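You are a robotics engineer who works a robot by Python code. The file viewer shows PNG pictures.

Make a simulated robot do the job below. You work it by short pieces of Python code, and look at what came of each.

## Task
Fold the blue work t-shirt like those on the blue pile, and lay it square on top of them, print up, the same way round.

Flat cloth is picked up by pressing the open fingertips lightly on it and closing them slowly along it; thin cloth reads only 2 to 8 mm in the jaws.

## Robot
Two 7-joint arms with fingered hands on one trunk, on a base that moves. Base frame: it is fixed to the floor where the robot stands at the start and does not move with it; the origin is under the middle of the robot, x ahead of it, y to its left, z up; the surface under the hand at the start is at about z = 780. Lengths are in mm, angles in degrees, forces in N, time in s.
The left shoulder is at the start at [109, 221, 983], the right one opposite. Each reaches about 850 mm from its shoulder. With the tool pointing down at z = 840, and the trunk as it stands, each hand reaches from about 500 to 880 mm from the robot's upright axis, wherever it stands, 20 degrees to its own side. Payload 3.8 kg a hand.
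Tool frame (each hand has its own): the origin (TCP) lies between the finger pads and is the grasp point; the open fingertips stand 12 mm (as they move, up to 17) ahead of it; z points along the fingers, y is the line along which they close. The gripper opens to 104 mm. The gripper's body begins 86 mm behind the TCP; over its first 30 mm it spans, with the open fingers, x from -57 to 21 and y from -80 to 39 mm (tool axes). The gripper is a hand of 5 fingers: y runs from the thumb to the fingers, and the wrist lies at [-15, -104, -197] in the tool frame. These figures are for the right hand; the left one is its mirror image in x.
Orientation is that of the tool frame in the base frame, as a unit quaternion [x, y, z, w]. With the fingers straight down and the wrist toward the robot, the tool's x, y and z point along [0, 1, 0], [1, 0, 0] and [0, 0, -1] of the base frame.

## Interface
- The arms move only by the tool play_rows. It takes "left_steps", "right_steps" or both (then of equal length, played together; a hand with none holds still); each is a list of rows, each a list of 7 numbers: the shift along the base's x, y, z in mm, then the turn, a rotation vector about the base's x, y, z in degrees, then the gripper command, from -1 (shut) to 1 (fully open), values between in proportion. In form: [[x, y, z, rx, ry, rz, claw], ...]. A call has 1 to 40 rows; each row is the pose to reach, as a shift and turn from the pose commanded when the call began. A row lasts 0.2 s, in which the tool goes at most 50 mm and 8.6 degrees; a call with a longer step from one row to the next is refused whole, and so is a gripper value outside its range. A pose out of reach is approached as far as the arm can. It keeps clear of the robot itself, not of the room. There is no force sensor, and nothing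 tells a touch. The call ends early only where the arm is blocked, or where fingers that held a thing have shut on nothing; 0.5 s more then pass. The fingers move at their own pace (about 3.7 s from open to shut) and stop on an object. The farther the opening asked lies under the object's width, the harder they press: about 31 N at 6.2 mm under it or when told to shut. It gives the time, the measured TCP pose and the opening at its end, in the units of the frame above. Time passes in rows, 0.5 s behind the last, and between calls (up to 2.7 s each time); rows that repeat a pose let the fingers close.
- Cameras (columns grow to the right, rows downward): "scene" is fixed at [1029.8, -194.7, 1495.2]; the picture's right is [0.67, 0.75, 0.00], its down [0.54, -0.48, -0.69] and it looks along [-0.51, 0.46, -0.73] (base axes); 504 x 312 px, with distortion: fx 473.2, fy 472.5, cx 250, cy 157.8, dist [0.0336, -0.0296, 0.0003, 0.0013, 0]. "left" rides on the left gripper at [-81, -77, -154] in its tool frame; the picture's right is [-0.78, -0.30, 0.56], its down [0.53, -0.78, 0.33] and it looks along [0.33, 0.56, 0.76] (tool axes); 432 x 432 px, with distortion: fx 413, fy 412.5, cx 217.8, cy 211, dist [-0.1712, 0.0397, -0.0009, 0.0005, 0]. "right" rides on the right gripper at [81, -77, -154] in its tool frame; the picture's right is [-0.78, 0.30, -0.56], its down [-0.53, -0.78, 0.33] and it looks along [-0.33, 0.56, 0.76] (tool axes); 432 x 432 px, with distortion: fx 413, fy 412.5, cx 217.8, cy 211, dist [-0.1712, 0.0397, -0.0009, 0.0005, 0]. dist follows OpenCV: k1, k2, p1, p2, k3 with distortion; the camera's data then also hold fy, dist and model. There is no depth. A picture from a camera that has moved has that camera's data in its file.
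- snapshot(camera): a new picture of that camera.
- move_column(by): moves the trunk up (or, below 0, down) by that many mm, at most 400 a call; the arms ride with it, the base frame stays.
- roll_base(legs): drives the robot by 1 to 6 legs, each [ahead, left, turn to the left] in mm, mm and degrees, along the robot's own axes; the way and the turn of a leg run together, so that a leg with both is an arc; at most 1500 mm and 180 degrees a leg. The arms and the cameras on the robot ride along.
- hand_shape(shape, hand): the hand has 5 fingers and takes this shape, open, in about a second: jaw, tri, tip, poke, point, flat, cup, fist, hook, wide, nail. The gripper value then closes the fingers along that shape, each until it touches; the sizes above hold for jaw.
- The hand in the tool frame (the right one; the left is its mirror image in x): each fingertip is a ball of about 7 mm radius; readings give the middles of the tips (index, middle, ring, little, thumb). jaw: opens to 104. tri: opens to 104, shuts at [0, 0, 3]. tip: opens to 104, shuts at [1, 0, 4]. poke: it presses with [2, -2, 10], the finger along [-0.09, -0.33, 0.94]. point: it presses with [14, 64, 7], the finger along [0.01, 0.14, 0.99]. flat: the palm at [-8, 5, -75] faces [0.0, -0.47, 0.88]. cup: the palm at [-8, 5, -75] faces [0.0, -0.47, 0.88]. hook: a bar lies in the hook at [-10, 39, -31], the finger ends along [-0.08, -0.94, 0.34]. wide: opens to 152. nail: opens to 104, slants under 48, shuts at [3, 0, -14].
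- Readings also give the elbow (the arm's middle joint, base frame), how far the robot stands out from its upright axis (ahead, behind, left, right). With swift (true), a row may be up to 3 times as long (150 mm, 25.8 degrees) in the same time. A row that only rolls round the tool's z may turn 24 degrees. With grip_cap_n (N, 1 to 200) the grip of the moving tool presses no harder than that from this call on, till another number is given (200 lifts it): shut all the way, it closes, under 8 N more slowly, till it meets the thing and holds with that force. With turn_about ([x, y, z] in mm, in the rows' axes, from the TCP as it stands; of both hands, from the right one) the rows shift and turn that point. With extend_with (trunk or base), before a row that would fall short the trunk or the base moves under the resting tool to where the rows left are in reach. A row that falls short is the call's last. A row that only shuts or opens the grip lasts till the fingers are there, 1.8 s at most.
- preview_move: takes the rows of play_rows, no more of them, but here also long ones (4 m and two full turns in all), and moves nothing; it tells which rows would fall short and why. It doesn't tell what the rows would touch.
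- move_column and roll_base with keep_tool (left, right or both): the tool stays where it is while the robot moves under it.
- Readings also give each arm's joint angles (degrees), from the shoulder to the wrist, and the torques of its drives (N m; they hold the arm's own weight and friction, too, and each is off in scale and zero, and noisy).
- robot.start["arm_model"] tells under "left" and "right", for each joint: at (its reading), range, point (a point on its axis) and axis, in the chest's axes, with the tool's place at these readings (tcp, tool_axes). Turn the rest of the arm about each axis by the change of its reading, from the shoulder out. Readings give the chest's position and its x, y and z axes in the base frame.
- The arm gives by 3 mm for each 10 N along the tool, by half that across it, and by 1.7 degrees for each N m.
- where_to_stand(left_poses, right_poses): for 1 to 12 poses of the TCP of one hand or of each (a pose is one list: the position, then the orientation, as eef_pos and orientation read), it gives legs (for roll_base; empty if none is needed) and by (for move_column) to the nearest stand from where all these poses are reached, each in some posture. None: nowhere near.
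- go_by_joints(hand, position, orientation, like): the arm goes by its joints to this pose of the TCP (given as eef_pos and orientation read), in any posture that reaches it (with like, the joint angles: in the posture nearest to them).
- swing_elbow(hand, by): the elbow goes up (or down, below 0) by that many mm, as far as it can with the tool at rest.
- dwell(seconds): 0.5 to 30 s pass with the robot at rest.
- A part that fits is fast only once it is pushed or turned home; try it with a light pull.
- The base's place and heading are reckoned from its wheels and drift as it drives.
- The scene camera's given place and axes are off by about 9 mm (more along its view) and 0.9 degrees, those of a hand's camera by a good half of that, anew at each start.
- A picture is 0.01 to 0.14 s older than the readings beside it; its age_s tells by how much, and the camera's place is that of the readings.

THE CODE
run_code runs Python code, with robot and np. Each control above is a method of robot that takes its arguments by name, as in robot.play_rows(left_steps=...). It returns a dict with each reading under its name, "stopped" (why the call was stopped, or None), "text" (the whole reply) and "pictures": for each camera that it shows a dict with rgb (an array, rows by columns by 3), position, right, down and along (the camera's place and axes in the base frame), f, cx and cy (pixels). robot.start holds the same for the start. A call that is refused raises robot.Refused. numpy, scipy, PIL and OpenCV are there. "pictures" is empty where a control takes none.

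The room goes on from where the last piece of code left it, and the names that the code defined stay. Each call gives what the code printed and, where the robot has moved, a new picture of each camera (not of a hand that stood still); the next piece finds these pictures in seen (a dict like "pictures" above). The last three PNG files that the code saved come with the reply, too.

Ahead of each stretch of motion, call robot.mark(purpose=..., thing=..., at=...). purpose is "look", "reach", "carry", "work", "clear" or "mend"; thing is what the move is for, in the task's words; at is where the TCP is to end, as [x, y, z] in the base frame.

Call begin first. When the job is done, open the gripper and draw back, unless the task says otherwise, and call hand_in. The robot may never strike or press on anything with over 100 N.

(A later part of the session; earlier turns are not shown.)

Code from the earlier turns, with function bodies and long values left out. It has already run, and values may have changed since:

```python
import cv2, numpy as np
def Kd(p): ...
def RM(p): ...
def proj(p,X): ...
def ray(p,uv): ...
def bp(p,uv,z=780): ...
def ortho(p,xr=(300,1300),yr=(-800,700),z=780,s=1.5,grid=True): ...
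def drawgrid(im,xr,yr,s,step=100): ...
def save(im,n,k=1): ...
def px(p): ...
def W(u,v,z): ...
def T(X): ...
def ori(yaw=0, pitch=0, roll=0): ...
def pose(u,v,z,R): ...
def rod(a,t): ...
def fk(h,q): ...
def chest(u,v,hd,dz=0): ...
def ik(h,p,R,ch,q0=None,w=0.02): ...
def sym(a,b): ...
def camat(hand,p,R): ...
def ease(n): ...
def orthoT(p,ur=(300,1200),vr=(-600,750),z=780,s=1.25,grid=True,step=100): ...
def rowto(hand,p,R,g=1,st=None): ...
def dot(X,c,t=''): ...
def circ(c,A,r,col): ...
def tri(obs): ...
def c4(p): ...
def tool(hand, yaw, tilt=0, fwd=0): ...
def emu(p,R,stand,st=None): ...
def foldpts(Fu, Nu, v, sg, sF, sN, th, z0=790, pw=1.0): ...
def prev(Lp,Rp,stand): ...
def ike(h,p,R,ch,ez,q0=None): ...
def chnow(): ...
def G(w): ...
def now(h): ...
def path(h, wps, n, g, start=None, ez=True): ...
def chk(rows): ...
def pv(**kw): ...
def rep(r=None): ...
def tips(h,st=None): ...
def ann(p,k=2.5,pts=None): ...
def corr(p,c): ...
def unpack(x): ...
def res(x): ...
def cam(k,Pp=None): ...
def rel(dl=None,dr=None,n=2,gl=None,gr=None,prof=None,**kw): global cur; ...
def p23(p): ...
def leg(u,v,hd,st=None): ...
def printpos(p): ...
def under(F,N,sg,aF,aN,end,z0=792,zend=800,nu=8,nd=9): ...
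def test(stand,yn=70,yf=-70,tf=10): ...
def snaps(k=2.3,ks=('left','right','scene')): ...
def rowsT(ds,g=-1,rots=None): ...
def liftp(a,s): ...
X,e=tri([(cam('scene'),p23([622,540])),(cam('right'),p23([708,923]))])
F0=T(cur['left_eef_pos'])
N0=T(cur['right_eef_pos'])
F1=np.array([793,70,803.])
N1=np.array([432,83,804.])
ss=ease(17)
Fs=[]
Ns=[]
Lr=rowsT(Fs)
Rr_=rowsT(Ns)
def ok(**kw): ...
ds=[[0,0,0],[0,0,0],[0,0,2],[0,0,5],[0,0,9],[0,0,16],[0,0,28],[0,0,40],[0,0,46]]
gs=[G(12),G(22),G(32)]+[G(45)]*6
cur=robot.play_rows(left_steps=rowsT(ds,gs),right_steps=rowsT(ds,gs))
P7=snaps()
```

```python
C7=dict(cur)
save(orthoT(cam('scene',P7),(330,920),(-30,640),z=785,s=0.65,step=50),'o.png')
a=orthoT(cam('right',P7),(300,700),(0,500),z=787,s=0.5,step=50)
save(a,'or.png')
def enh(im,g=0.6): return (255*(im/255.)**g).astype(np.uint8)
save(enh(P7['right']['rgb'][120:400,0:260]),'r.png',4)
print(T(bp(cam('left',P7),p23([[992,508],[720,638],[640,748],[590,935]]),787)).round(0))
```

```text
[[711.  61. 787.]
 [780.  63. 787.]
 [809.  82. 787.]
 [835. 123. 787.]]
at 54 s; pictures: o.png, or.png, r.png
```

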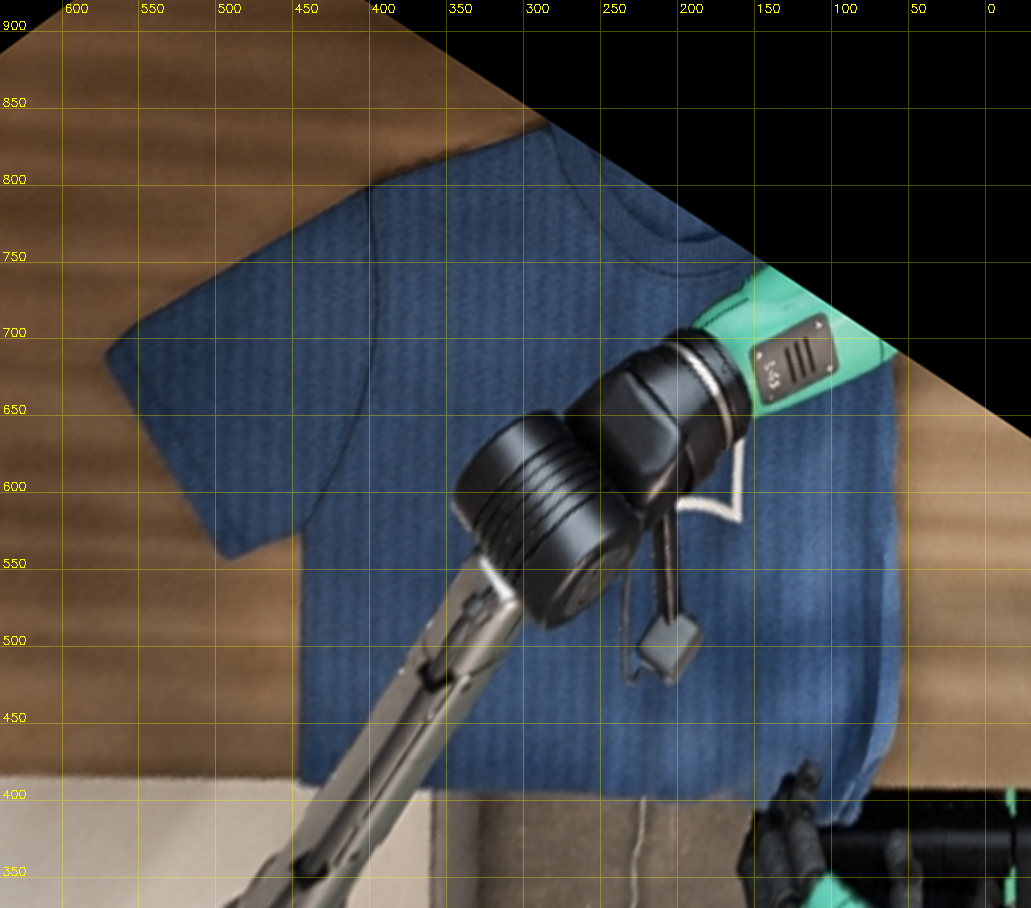

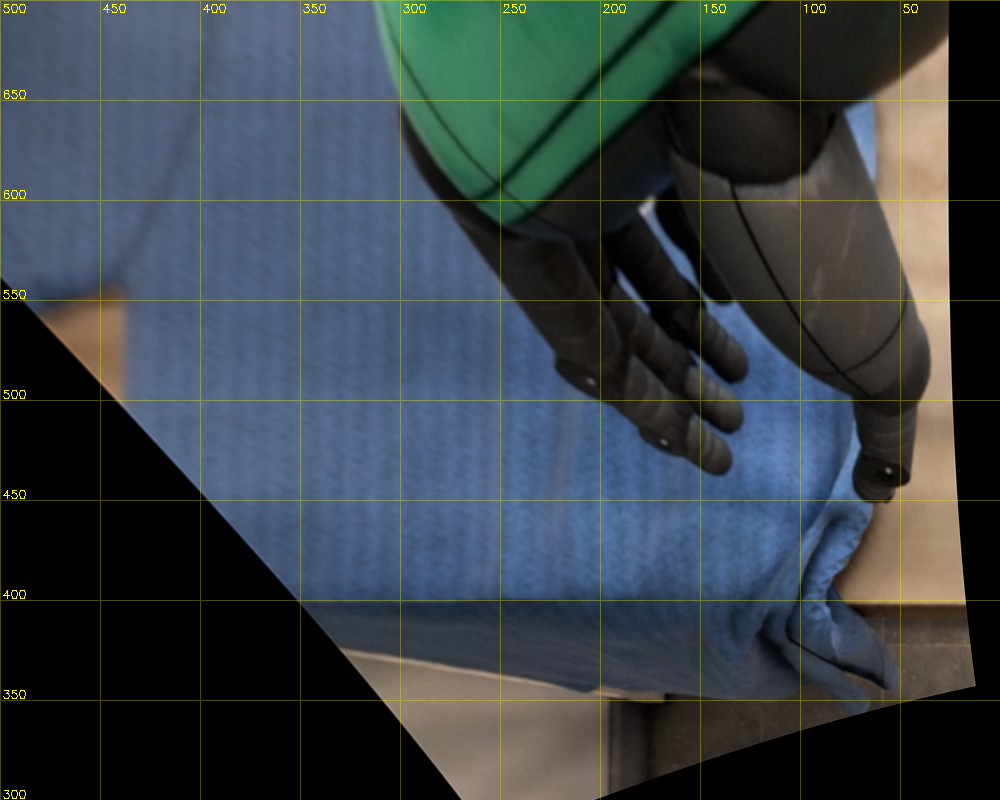

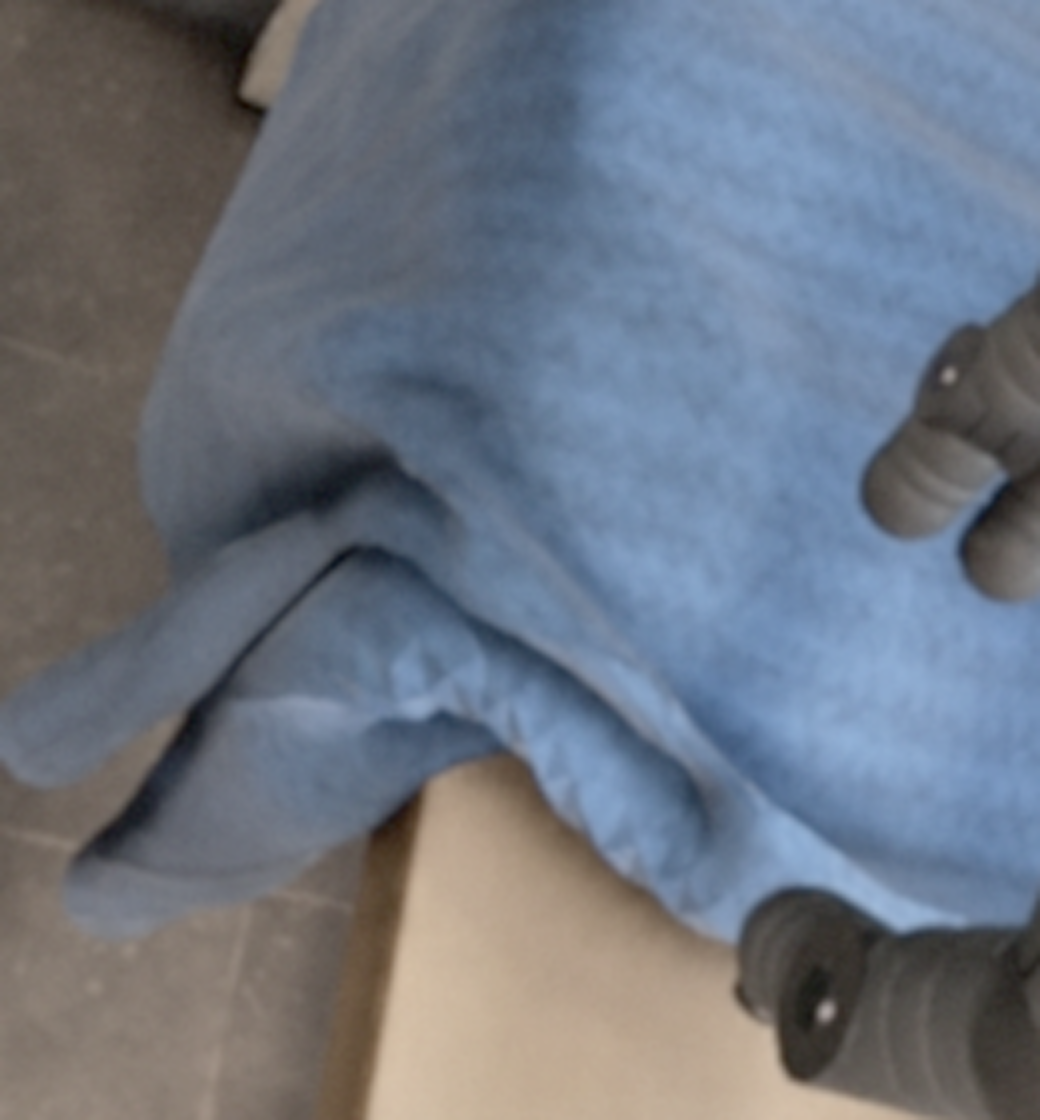

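```python
Fg=(792,334);Ng=(430,340)
def fullprev(RF,RN,aF,aN):
    pts=under(Fg,Ng,-1,aF,aN,25,nu=12,nd=13)
    Lp=[(W(793,150,850),RF),(W(793,250,845),RF)]+[(a,RF) for a,b in pts];Rp=[(W(431,160,850),RN),(W(431,255,845),RN)]+[(b,RN) for a,b in pts]
    t=robot.preview_move(left_steps=[rowto('left',*x) for x in Lp],right_steps=[rowto('right',*x) for x in Rp])['text']
    print(' | '.join(l[:200] for l in t.split('\n') if 'fingertips' not in l))
for yf,tf in((-79,11),(-72,13),(-65,15)):
  for yn in(75,80):
    print(yf,tf,yn,end=' ');fullprev(tool('left',yf,tf,2.5),tool('right',yn,0,1.2),(-25,240,248),(-22,225,205))
```

```text
-79 11 75 every row is in reach
-79 11 80 every row is in reach
-72 13 75 every row is in reach
-72 13 80 every row is in reach
-65 15 75 every row is in reach
-65 15 80 every row is in reach
at 54 s; pictures: scene
```

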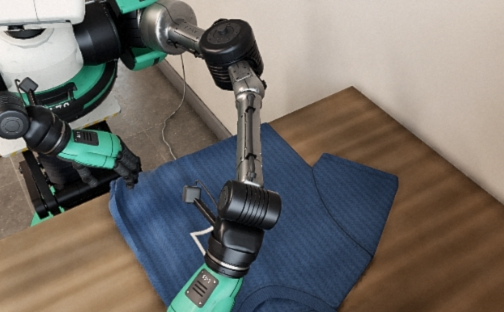

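```python
RF=tool('left',-73,12,2.5);RN=tool('right',78,0,1.2)
Lr=path('left',[(W(792,250,850),RF),(W(*Fg,822),RF)],10,G(38))
Rr_=path('right',[(W(431,255,850),RN),(W(*Ng,822),RN)],10,G(38))
if ok(left_steps=Lr,right_steps=Rr_):
    robot.mark(purpose='reach',thing='left fold line of the blue work t-shirt',at=list(map(float,W(*Fg,792))))
    cur=robot.play_rows(left_steps=Lr,right_steps=Rr_);rep()
    P8={c:robot.snapshot(camera=c)['pictures'][c] for c in('left','right','scene')}
    save(orthoT(cam('scene',P8),(330,920),(-30,640),z=785,s=0.65,step=50),'o.png')
    save(orthoT(cam('right',P8),(330,700),(250,640),z=783,s=0.5,step=50),'or.png')
    save(orthoT(cam('left',P8),(650,900),(0,450),z=783,s=0.5,step=50),'ol.png')
    print(T(tips('left')).round(0),T(tips('right')).round(0))
```

```text
every row is in reach [(33.0, 1.1), (32.0, 0.5)]
t 57.0 stopped None base [75.9, 53.2, -9.1] chest [147.3, 39.5, 993.8] out [780.0, 390.0, 460.0, 350.0]
left [792.1 334.9 822.5] w 36.4 y [ 0.28 -0.96  0.04] z [ 0.214  0.02  -0.977] elbow [ 407.  463. 1016.] q [121.3, 43.0, -104.4, 53.9, 134.0, -63.5, -76.3] 
   tq [17.55, -0.53, 5.94, -2.48, 0.44, 0.47, 0.25] tips [[-6.3, 26.8, 3.7], [11.4, 25.9, 3.8], [28.0, 27.6, 0.1], [42.7, 29.3, -11.9], [-0.2, -27.4, 3.1]]
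right [430.  340.  822.1] w 38.5 y [0.21 0.98 0.02] z [ 0.005  0.022 -1.   ] elbow [ 448.  -93. 1071.] q [130.1, -7.1, -97.4, 95.6, -90.7, 44.3, -148.6] 
   tq [12.33, 4.24, 7.88, -2.36, -0.4, -0.97, 0.09] tips [[5.2, 26.5, 4.6], [-10.5, 25.6, 4.1], [-27.4, 27.0, 1.0], [-43.5, 29.5, -11.4], [-0.1, -26.9, 3.3]]
[[795. 308. 819.]
 [811. 313. 822.]
 [826. 316. 829.]
 [838. 319. 844.]
 [785. 361. 818.]] [[430. 367. 818.]
 [446. 363. 819.]
 [462. 361. 822.]
 [479. 360. 834.]
 [425. 314. 818.]]
at 57 s; pictures: scene, right, left, o.png, or.png, ol.png
```

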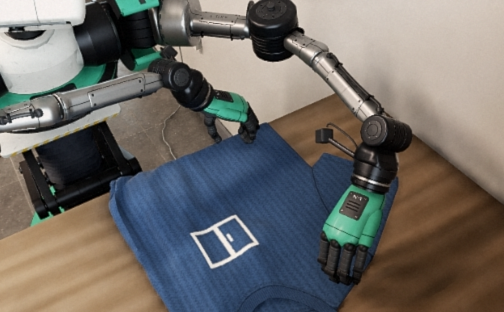

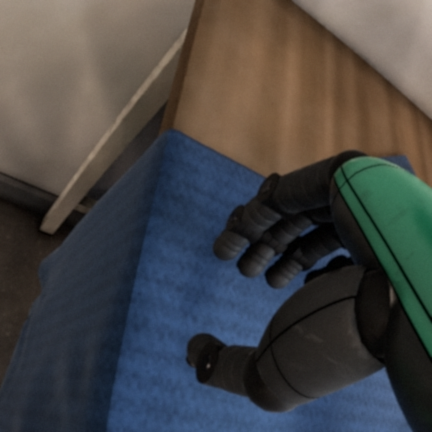

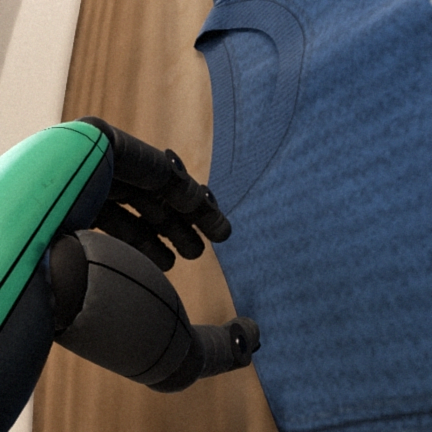

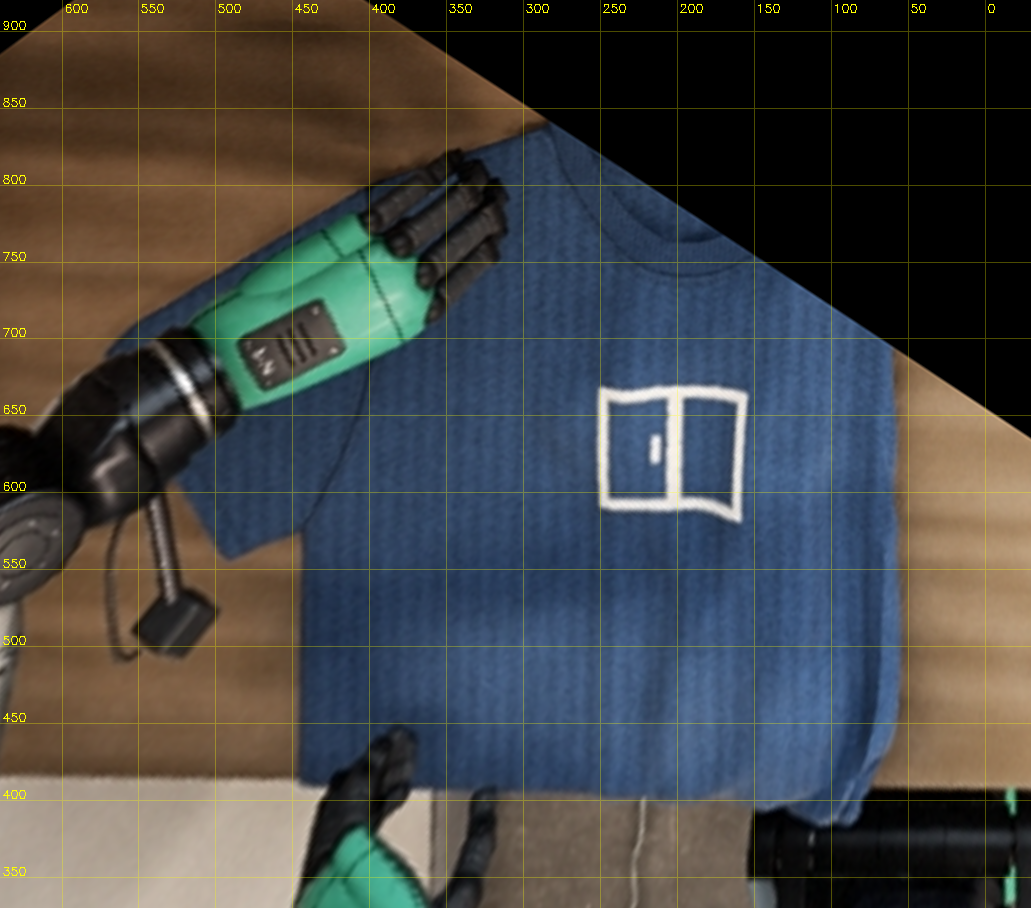

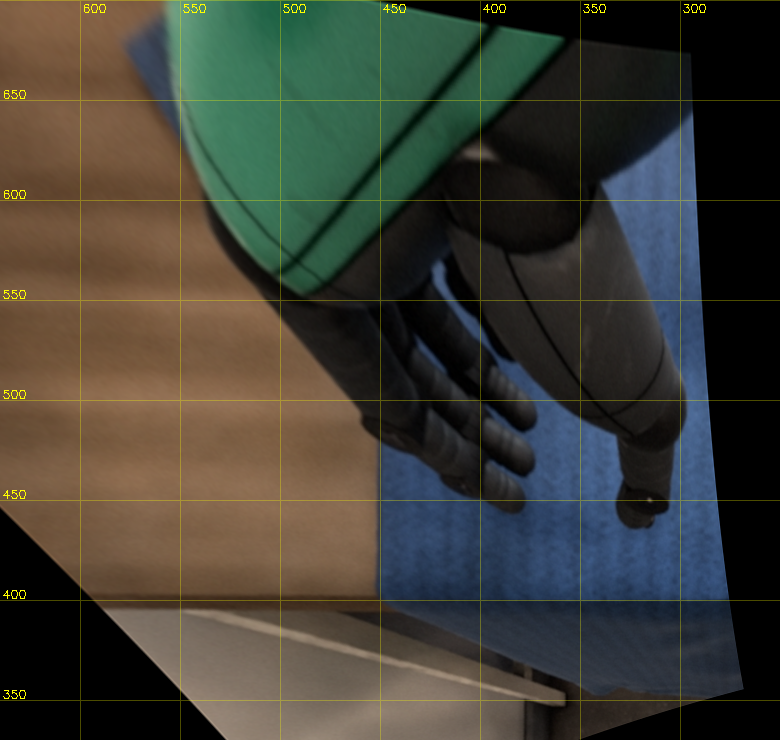

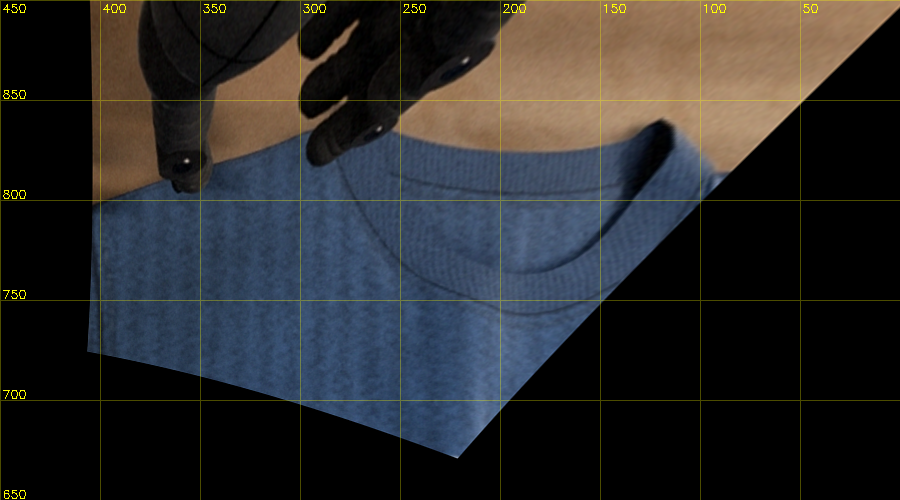

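```python
Fg=(796,338);Ng=(427,346)
Lr=path('left',[(W(*Fg,805),RF),(W(*Fg,790),RF)],4,G(38))
Rr_=path('right',[(W(*Ng,805),RN),(W(*Ng,791),RN)],4,G(38))
if ok(left_steps=Lr,right_steps=Rr_):
    cur=robot.play_rows(left_steps=Lr,right_steps=Rr_);rep()
```

```text
every row is in reach [(10.0, 0.1), (10.0, 0.0)]
t 58.3 stopped None base [75.9, 53.2, -9.1] chest [145.3, 39.5, 996.0] out [790.0, 390.0, 460.0, 350.0]
left [795.4 337.2 792.3] w 36.7 y [ 0.29 -0.96  0.04] z [ 0.215  0.022 -0.976] elbow [ 409.  459. 1003.] q [117.5, 42.2, -104.4, 52.2, 134.7, -61.0, -78.7] 
   tq [15.38, -0.47, 4.12, -1.74, 0.14, 0.13, 0.23] tips [[-6.3, 26.8, 3.7], [11.4, 25.9, 3.8], [28.0, 27.6, 0.1], [42.7, 29.3, -11.9], [1.0, -27.8, 2.6]]
right [426.4 346.4 793.9] w 38.9 y [0.21 0.98 0.02] z [ 0.007  0.024 -1.   ] elbow [ 457.  -87. 1030.] q [120.8, -8.1, -96.0, 94.8, -100.3, 47.7, -147.1] 
   tq [10.4, 0.47, 5.59, -0.91, -0.03, -0.34, -0.07] tips [[5.2, 26.5, 4.6], [-10.5, 25.6, 4.1], [-27.4, 27.0, 1.0], [-43.5, 29.5, -11.4], [-0.7, -27.0, 1.9]]
at 58 s; pictures: scene, right, left
```

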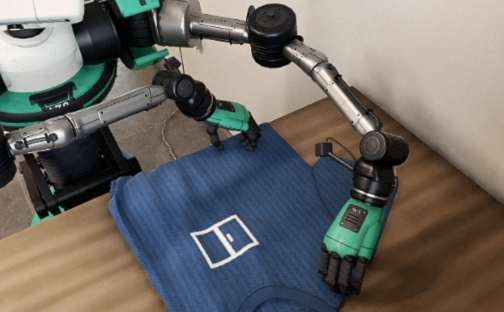

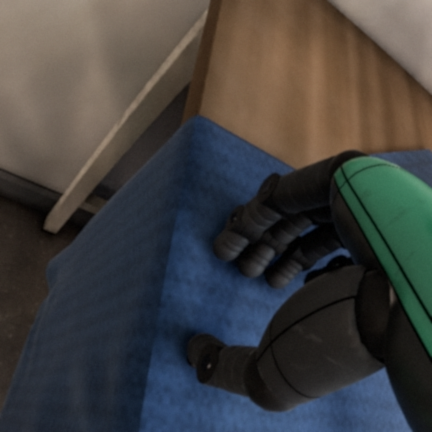

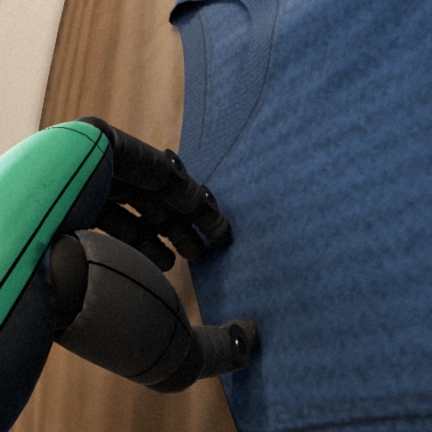

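```python
gs=list(np.linspace(G(38),-1,7)[1:])+[-1]
rel((0,0,-1),(0,0,-0.3),len(gs),gs,gs,prof=np.ones(len(gs)));rep()
```

```text
t 60.7 stopped None base [75.9, 53.2, -9.1] chest [145.0, 39.7, 996.9] out [780.0, 390.0, 460.0, 350.0]
left [795.4 337.4 792.4] w 5.8 y [ 0.29 -0.96  0.04] z [ 0.21   0.02  -0.978] elbow [ 411.  457. 1004.] q [117.1, 41.7, -104.2, 51.3, 135.0, -61.5, -79.0] 
   tq [14.94, -0.22, 4.25, -2.17, 0.0, 0.6, 0.11] tips [[-3.9, 13.3, 4.3], [10.8, 4.8, 1.1], [27.7, 5.1, 0.7], [43.1, 7.2, -13.2], [0.2, 1.1, -2.2]]
right [425.9 346.5 793.5] w 6.8 y [0.21 0.98 0.03] z [ 0.005  0.026 -1.   ] elbow [ 457.  -88. 1025.] q [119.4, -7.9, -95.3, 94.9, -101.4, 48.5, -147.3] 
   tq [10.99, 1.34, 5.69, -1.67, -0.21, 0.0, -0.02] tips [[0.4, 14.1, 4.1], [-11.7, 7.5, 1.6], [-27.4, 6.1, 0.5], [-42.9, 8.0, -11.5], [-0.3, 0.8, -2.0]]
at 61 s; pictures: scene, right, left
```

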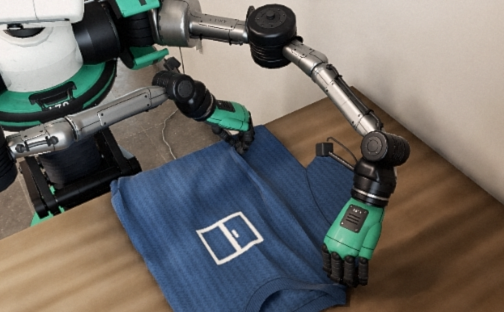

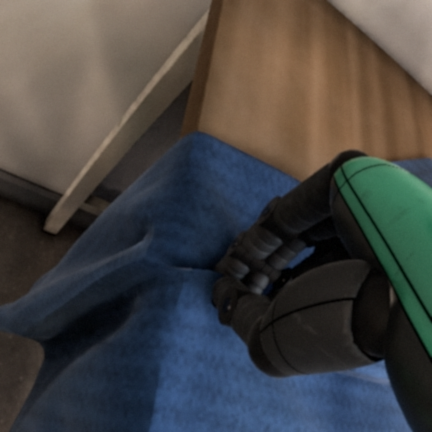

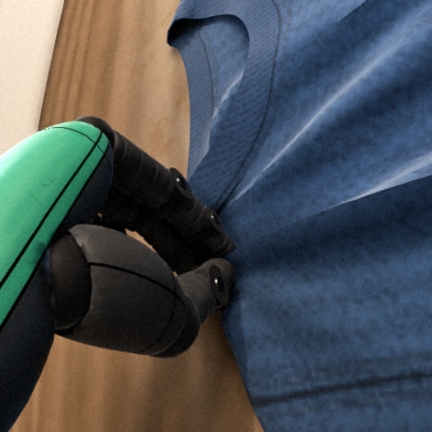

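```python
aF=np.array([-24,-236,252.]);aN=np.array([-20,-222,208.])
ss=ease(14)
Lr=rowsT([liftp(aF,s) for s in ss]);Rr_=rowsT([liftp(aN,s) for s in ss])
if ok(left_steps=Lr,right_steps=Rr_):
    robot.mark(purpose='work',thing='fold the left side of the blue work t-shirt under',at=list(map(float,W(796,365,803))))
    cur=robot.play_rows(left_steps=Lr,right_steps=Rr_);rep()
    P9=snaps()
```

```text
every row is in reach [(31.0, 0.0), (28.0, 0.0)]
t 65.2 stopped None base [76.0, 53.3, -9.1] chest [146.8, 40.0, 996.5] out [760.0, 390.0, 340.0, 410.0]
left [ 772.4  102.4 1040.9] w 0.7 y [ 0.29 -0.96  0.04] z [ 0.207  0.024 -0.978] elbow [ 431.  325. 1121.] q [140.1, 13.6, -102.5, 41.7, 133.2, -72.4, -48.3] 
   tq [18.14, 0.84, 4.65, -3.51, 0.38, 0.83, 0.18] tips [[-8.0, 11.6, 4.7], [10.8, 1.6, 1.5], [26.8, 2.1, 0.1], [43.2, 4.0, -11.9], [-0.3, 6.0, -3.3]]
right [407.4 124.  998.2] w 1.1 y [0.2  0.98 0.02] z [ 0.008  0.014 -1.   ] elbow [ 425. -287. 1068.] q [126.7, 31.5, -64.1, 122.1, -72.0, 74.4, -159.2] 
   tq [11.22, -0.37, 6.7, -3.91, -0.2, -0.94, 0.08] tips [[5.8, 11.8, 5.5], [-12.8, 6.4, 2.5], [-26.9, 3.4, 1.0], [-42.8, 4.6, -11.6], [0.6, 4.1, -1.9]]
at 66 s; pictures: scene, right, left, left.png, right.png, scene.png
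```

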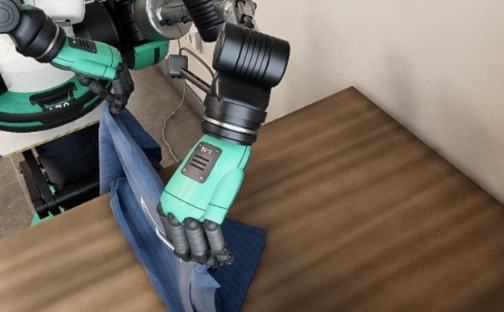

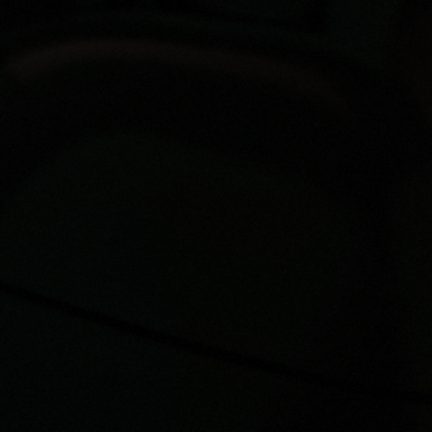

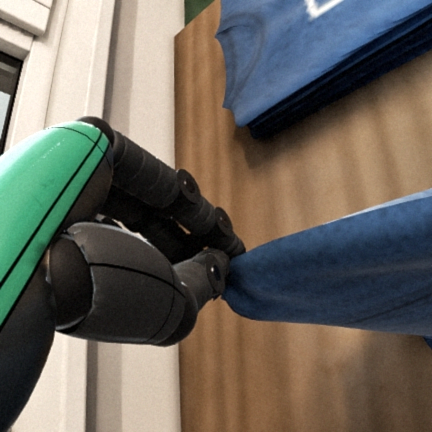

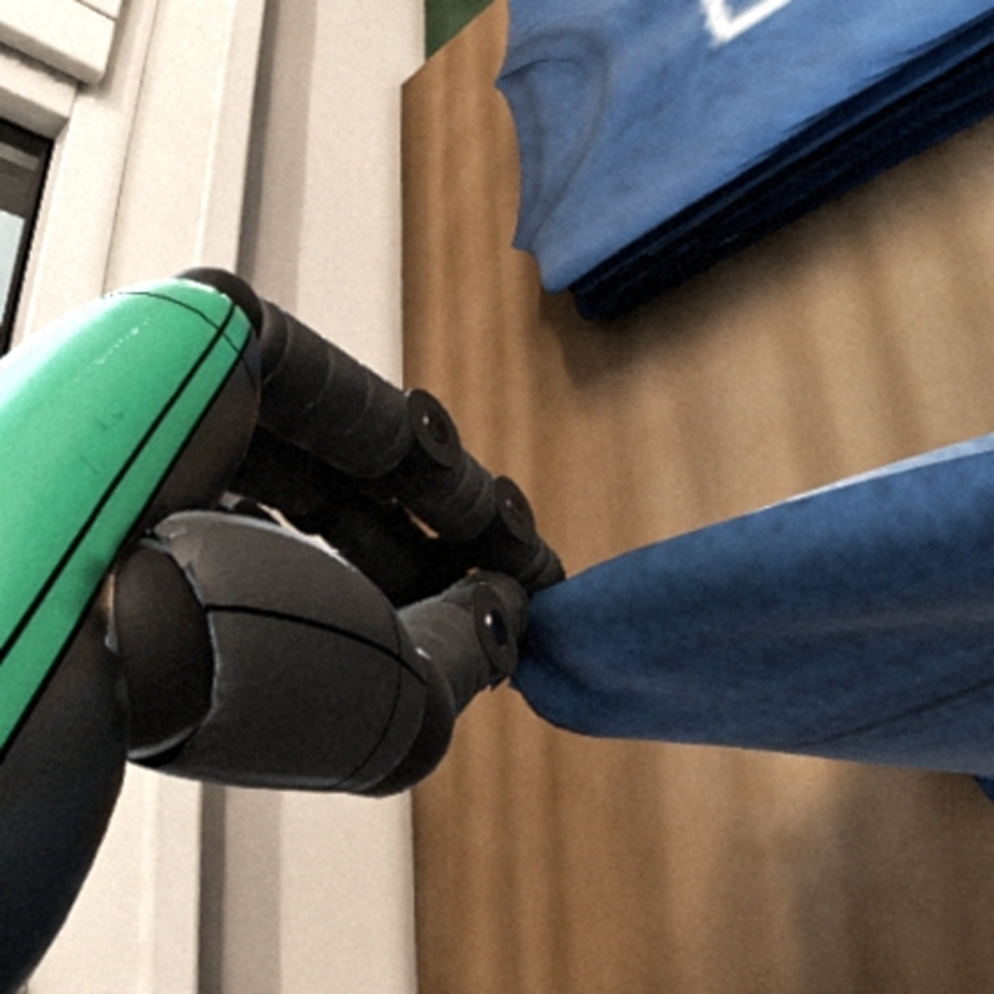

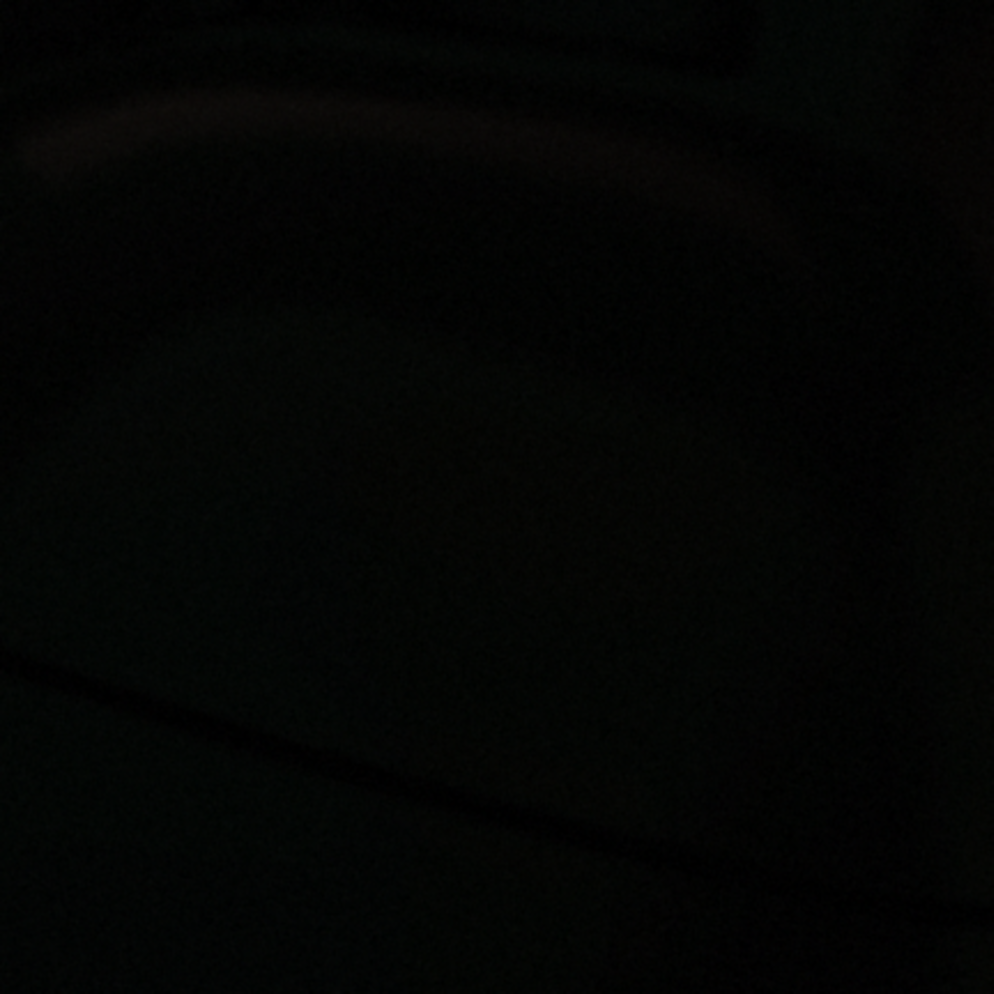

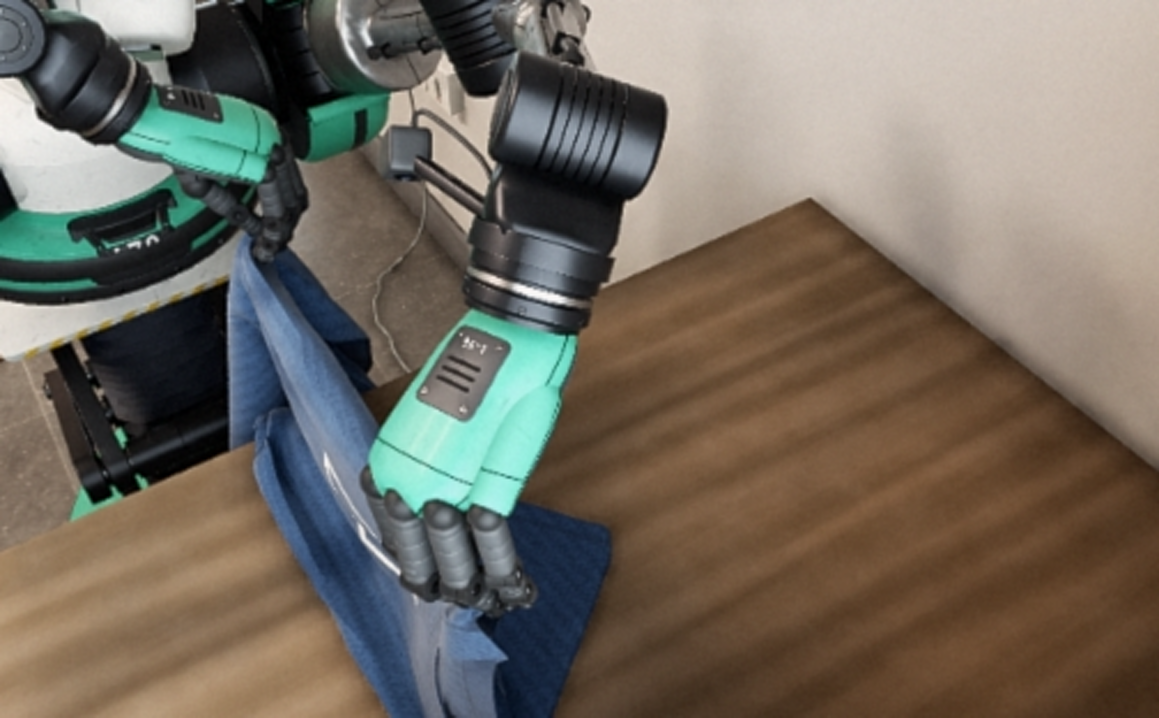

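```python
print('right sleeve',T(bp(cam('scene',P9),p23([[610,530],[525,503],[556,712]]),783)).round(0).tolist())
F0=T(cur['left_eef_pos']);N0=T(cur['right_eef_pos'])
F1=np.array([793,364,803.]);N1=np.array([425,368,803.])
ss=ease(18);Fs=[];Ns=[]
for s in ss:
    N=N0+(N1-N0)*s;F=F0+(F1-F0)*s
    N[0]=N0[0]+(N1[0]-N0[0])*max(0,(s-0.65)/0.35)**1.5
    F[0]=N[0]+np.sqrt(368.3**2-(F[1]-N[1])**2-(F[2]-N[2])**2)
    Fs.append(F-F0);Ns.append(N-N0)
Lr=rowsT(Fs);Rr_=rowsT(Ns)
if ok(left_steps=Lr,right_steps=Rr_):
    cur=robot.play_rows(left_steps=Lr,right_steps=Rr_);rep()
    P10=snaps()
```

```text
right sleeve [[650.0, 277.0, 783.0], [590.0, 235.0, 783.0], [755.0, 159.0, 783.0]]
every row is in reach [(24.0, 0.0), (22.0, 0.0)]
t 70.5 stopped None base [76.0, 53.2, -9.1] chest [147.0, 39.6, 995.6] out [780.0, 390.0, 460.0, 350.0]
left [792.6 363.5 802.1] w 0.7 y [ 0.29 -0.96  0.04] z [ 0.207  0.024 -0.978] elbow [ 406.  464. 1006.] q [118.2, 43.3, -103.8, 49.5, 135.2, -64.9, -80.7] 
   tq [18.61, -0.66, 5.6, -2.3, 0.37, 0.64, 0.23] tips [[-8.0, 11.6, 4.7], [10.8, 1.6, 1.5], [26.8, 2.1, 0.1], [43.2, 4.0, -11.9], [-0.9, 7.4, -2.2]]
right [424.9 368.6 803.7] w 0.4 y [0.21 0.98 0.02] z [ 0.006  0.02  -1.   ] elbow [ 453.  -68. 1014.] q [117.4, -12.1, -91.8, 89.7, -101.6, 52.5, -149.6] 
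   tq [11.8, 1.51, 8.0, -0.59, -0.42, -0.93, 0.08] tips [[5.8, 11.8, 5.5], [-12.6, 6.0, 3.2], [-26.9, 3.4, 1.0], [-42.8, 4.6, -11.6], [0.6, 4.1, -1.9]]
at 72 s; pictures: scene, right, left, left.png, right.png, scene.png
```

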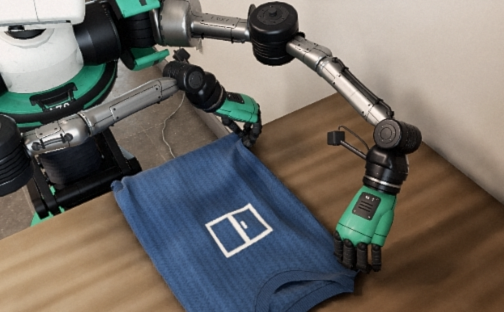

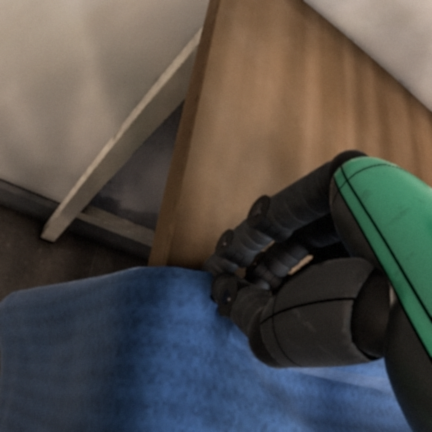

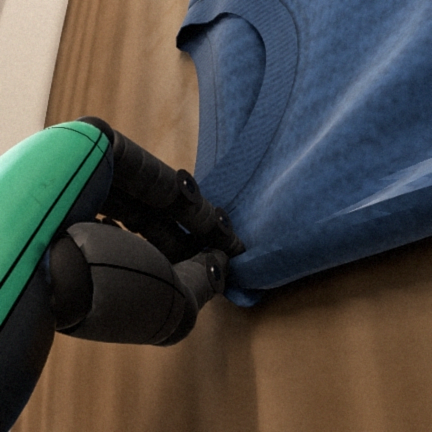

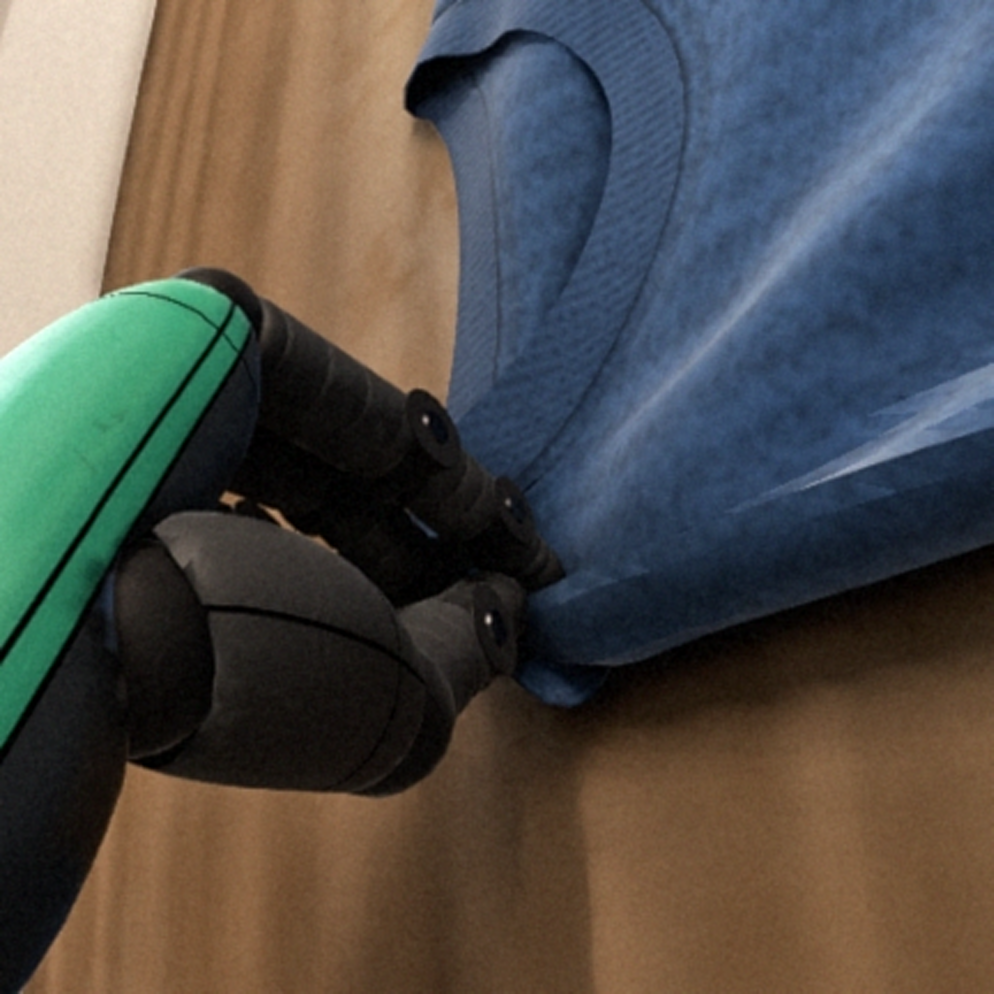

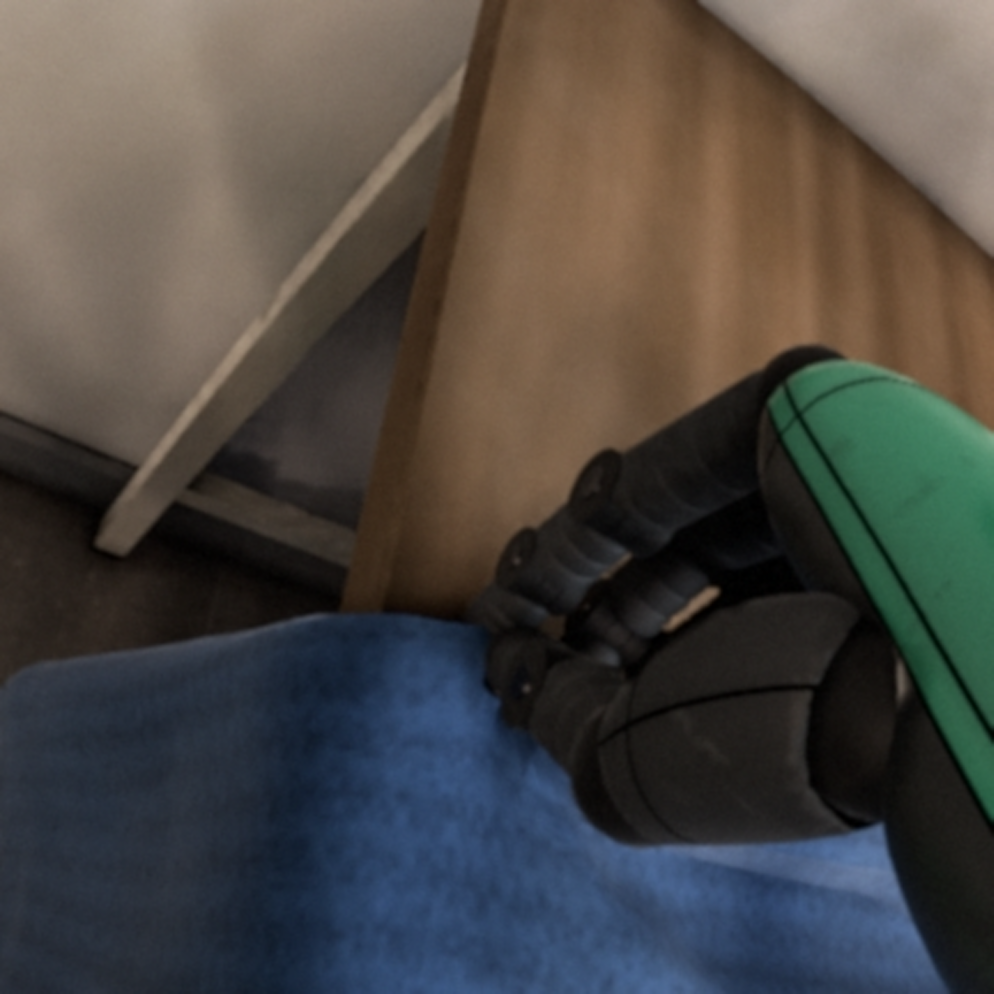

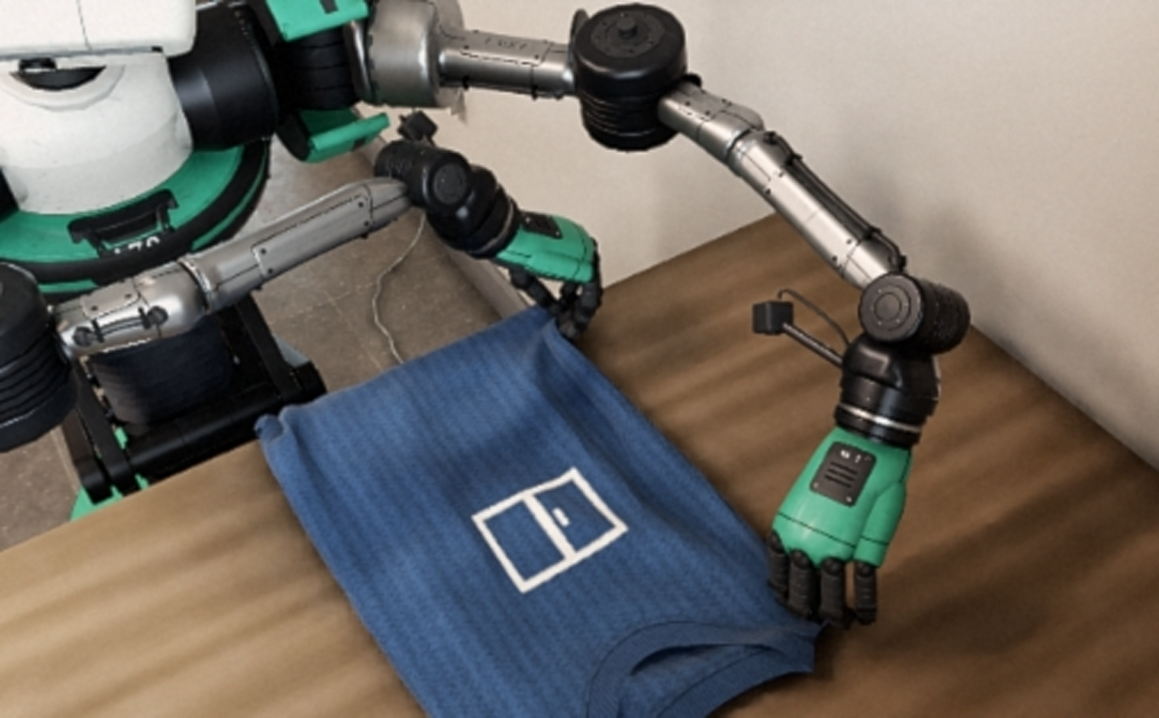

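```python
robot.mark(purpose='clear',thing='left fold of the blue work t-shirt',at=list(map(float,W(793,364,850))))
ds=[[0,0,0],[0,0,0],[0,0,2],[0,0,5],[0,0,10],[0,0,20],[0,0,34],[0,0,46],[0,0,52]]
gs=[G(12),G(22),G(32)]+[G(45)]*6
cur=robot.play_rows(left_steps=rowsT(ds,gs),right_steps=rowsT(ds,gs));rep()
P11=snaps();C11=dict(cur)
save(orthoT(cam('scene',P11),(330,920),(-30,500),z=790,s=0.6,step=50),'scene.png')
```

```text
t 75.4 stopped None base [75.9, 53.2, -9.1] chest [146.0, 39.9, 996.8] out [780.0, 390.0, 460.0, 350.0]
left [792.9 363.7 854.4] w 44.6 y [ 0.29 -0.96  0.04] z [ 0.207  0.024 -0.978] elbow [ 407.  458. 1025.] q [122.0, 41.9, -101.7, 46.8, 133.3, -70.3, -78.1] 
   tq [18.76, -0.64, 5.35, -1.9, 0.5, 0.53, 0.27] tips [[-5.6, 29.3, 4.2], [11.2, 30.0, 4.6], [27.8, 30.1, 0.3], [43.0, 32.7, -11.8], [0.1, -29.4, 2.7]]
right [424.2 368.4 855.4] w 44.3 y [0.21 0.98 0.02] z [ 0.008  0.02  -1.   ] elbow [ 448.  -69. 1044.] q [122.8, -11.9, -87.7, 88.5, -95.0, 55.4, -151.9] 
   tq [12.13, 2.88, 8.61, -1.41, -0.29, -0.87, 0.04] tips [[5.5, 29.9, 3.9], [-11.0, 29.7, 3.5], [-27.0, 30.6, 0.6], [-41.9, 32.3, -11.9], [-0.2, -29.7, 3.1]]
at 75 s; pictures: scene, right, left, left.png, right.png, scene.png
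```

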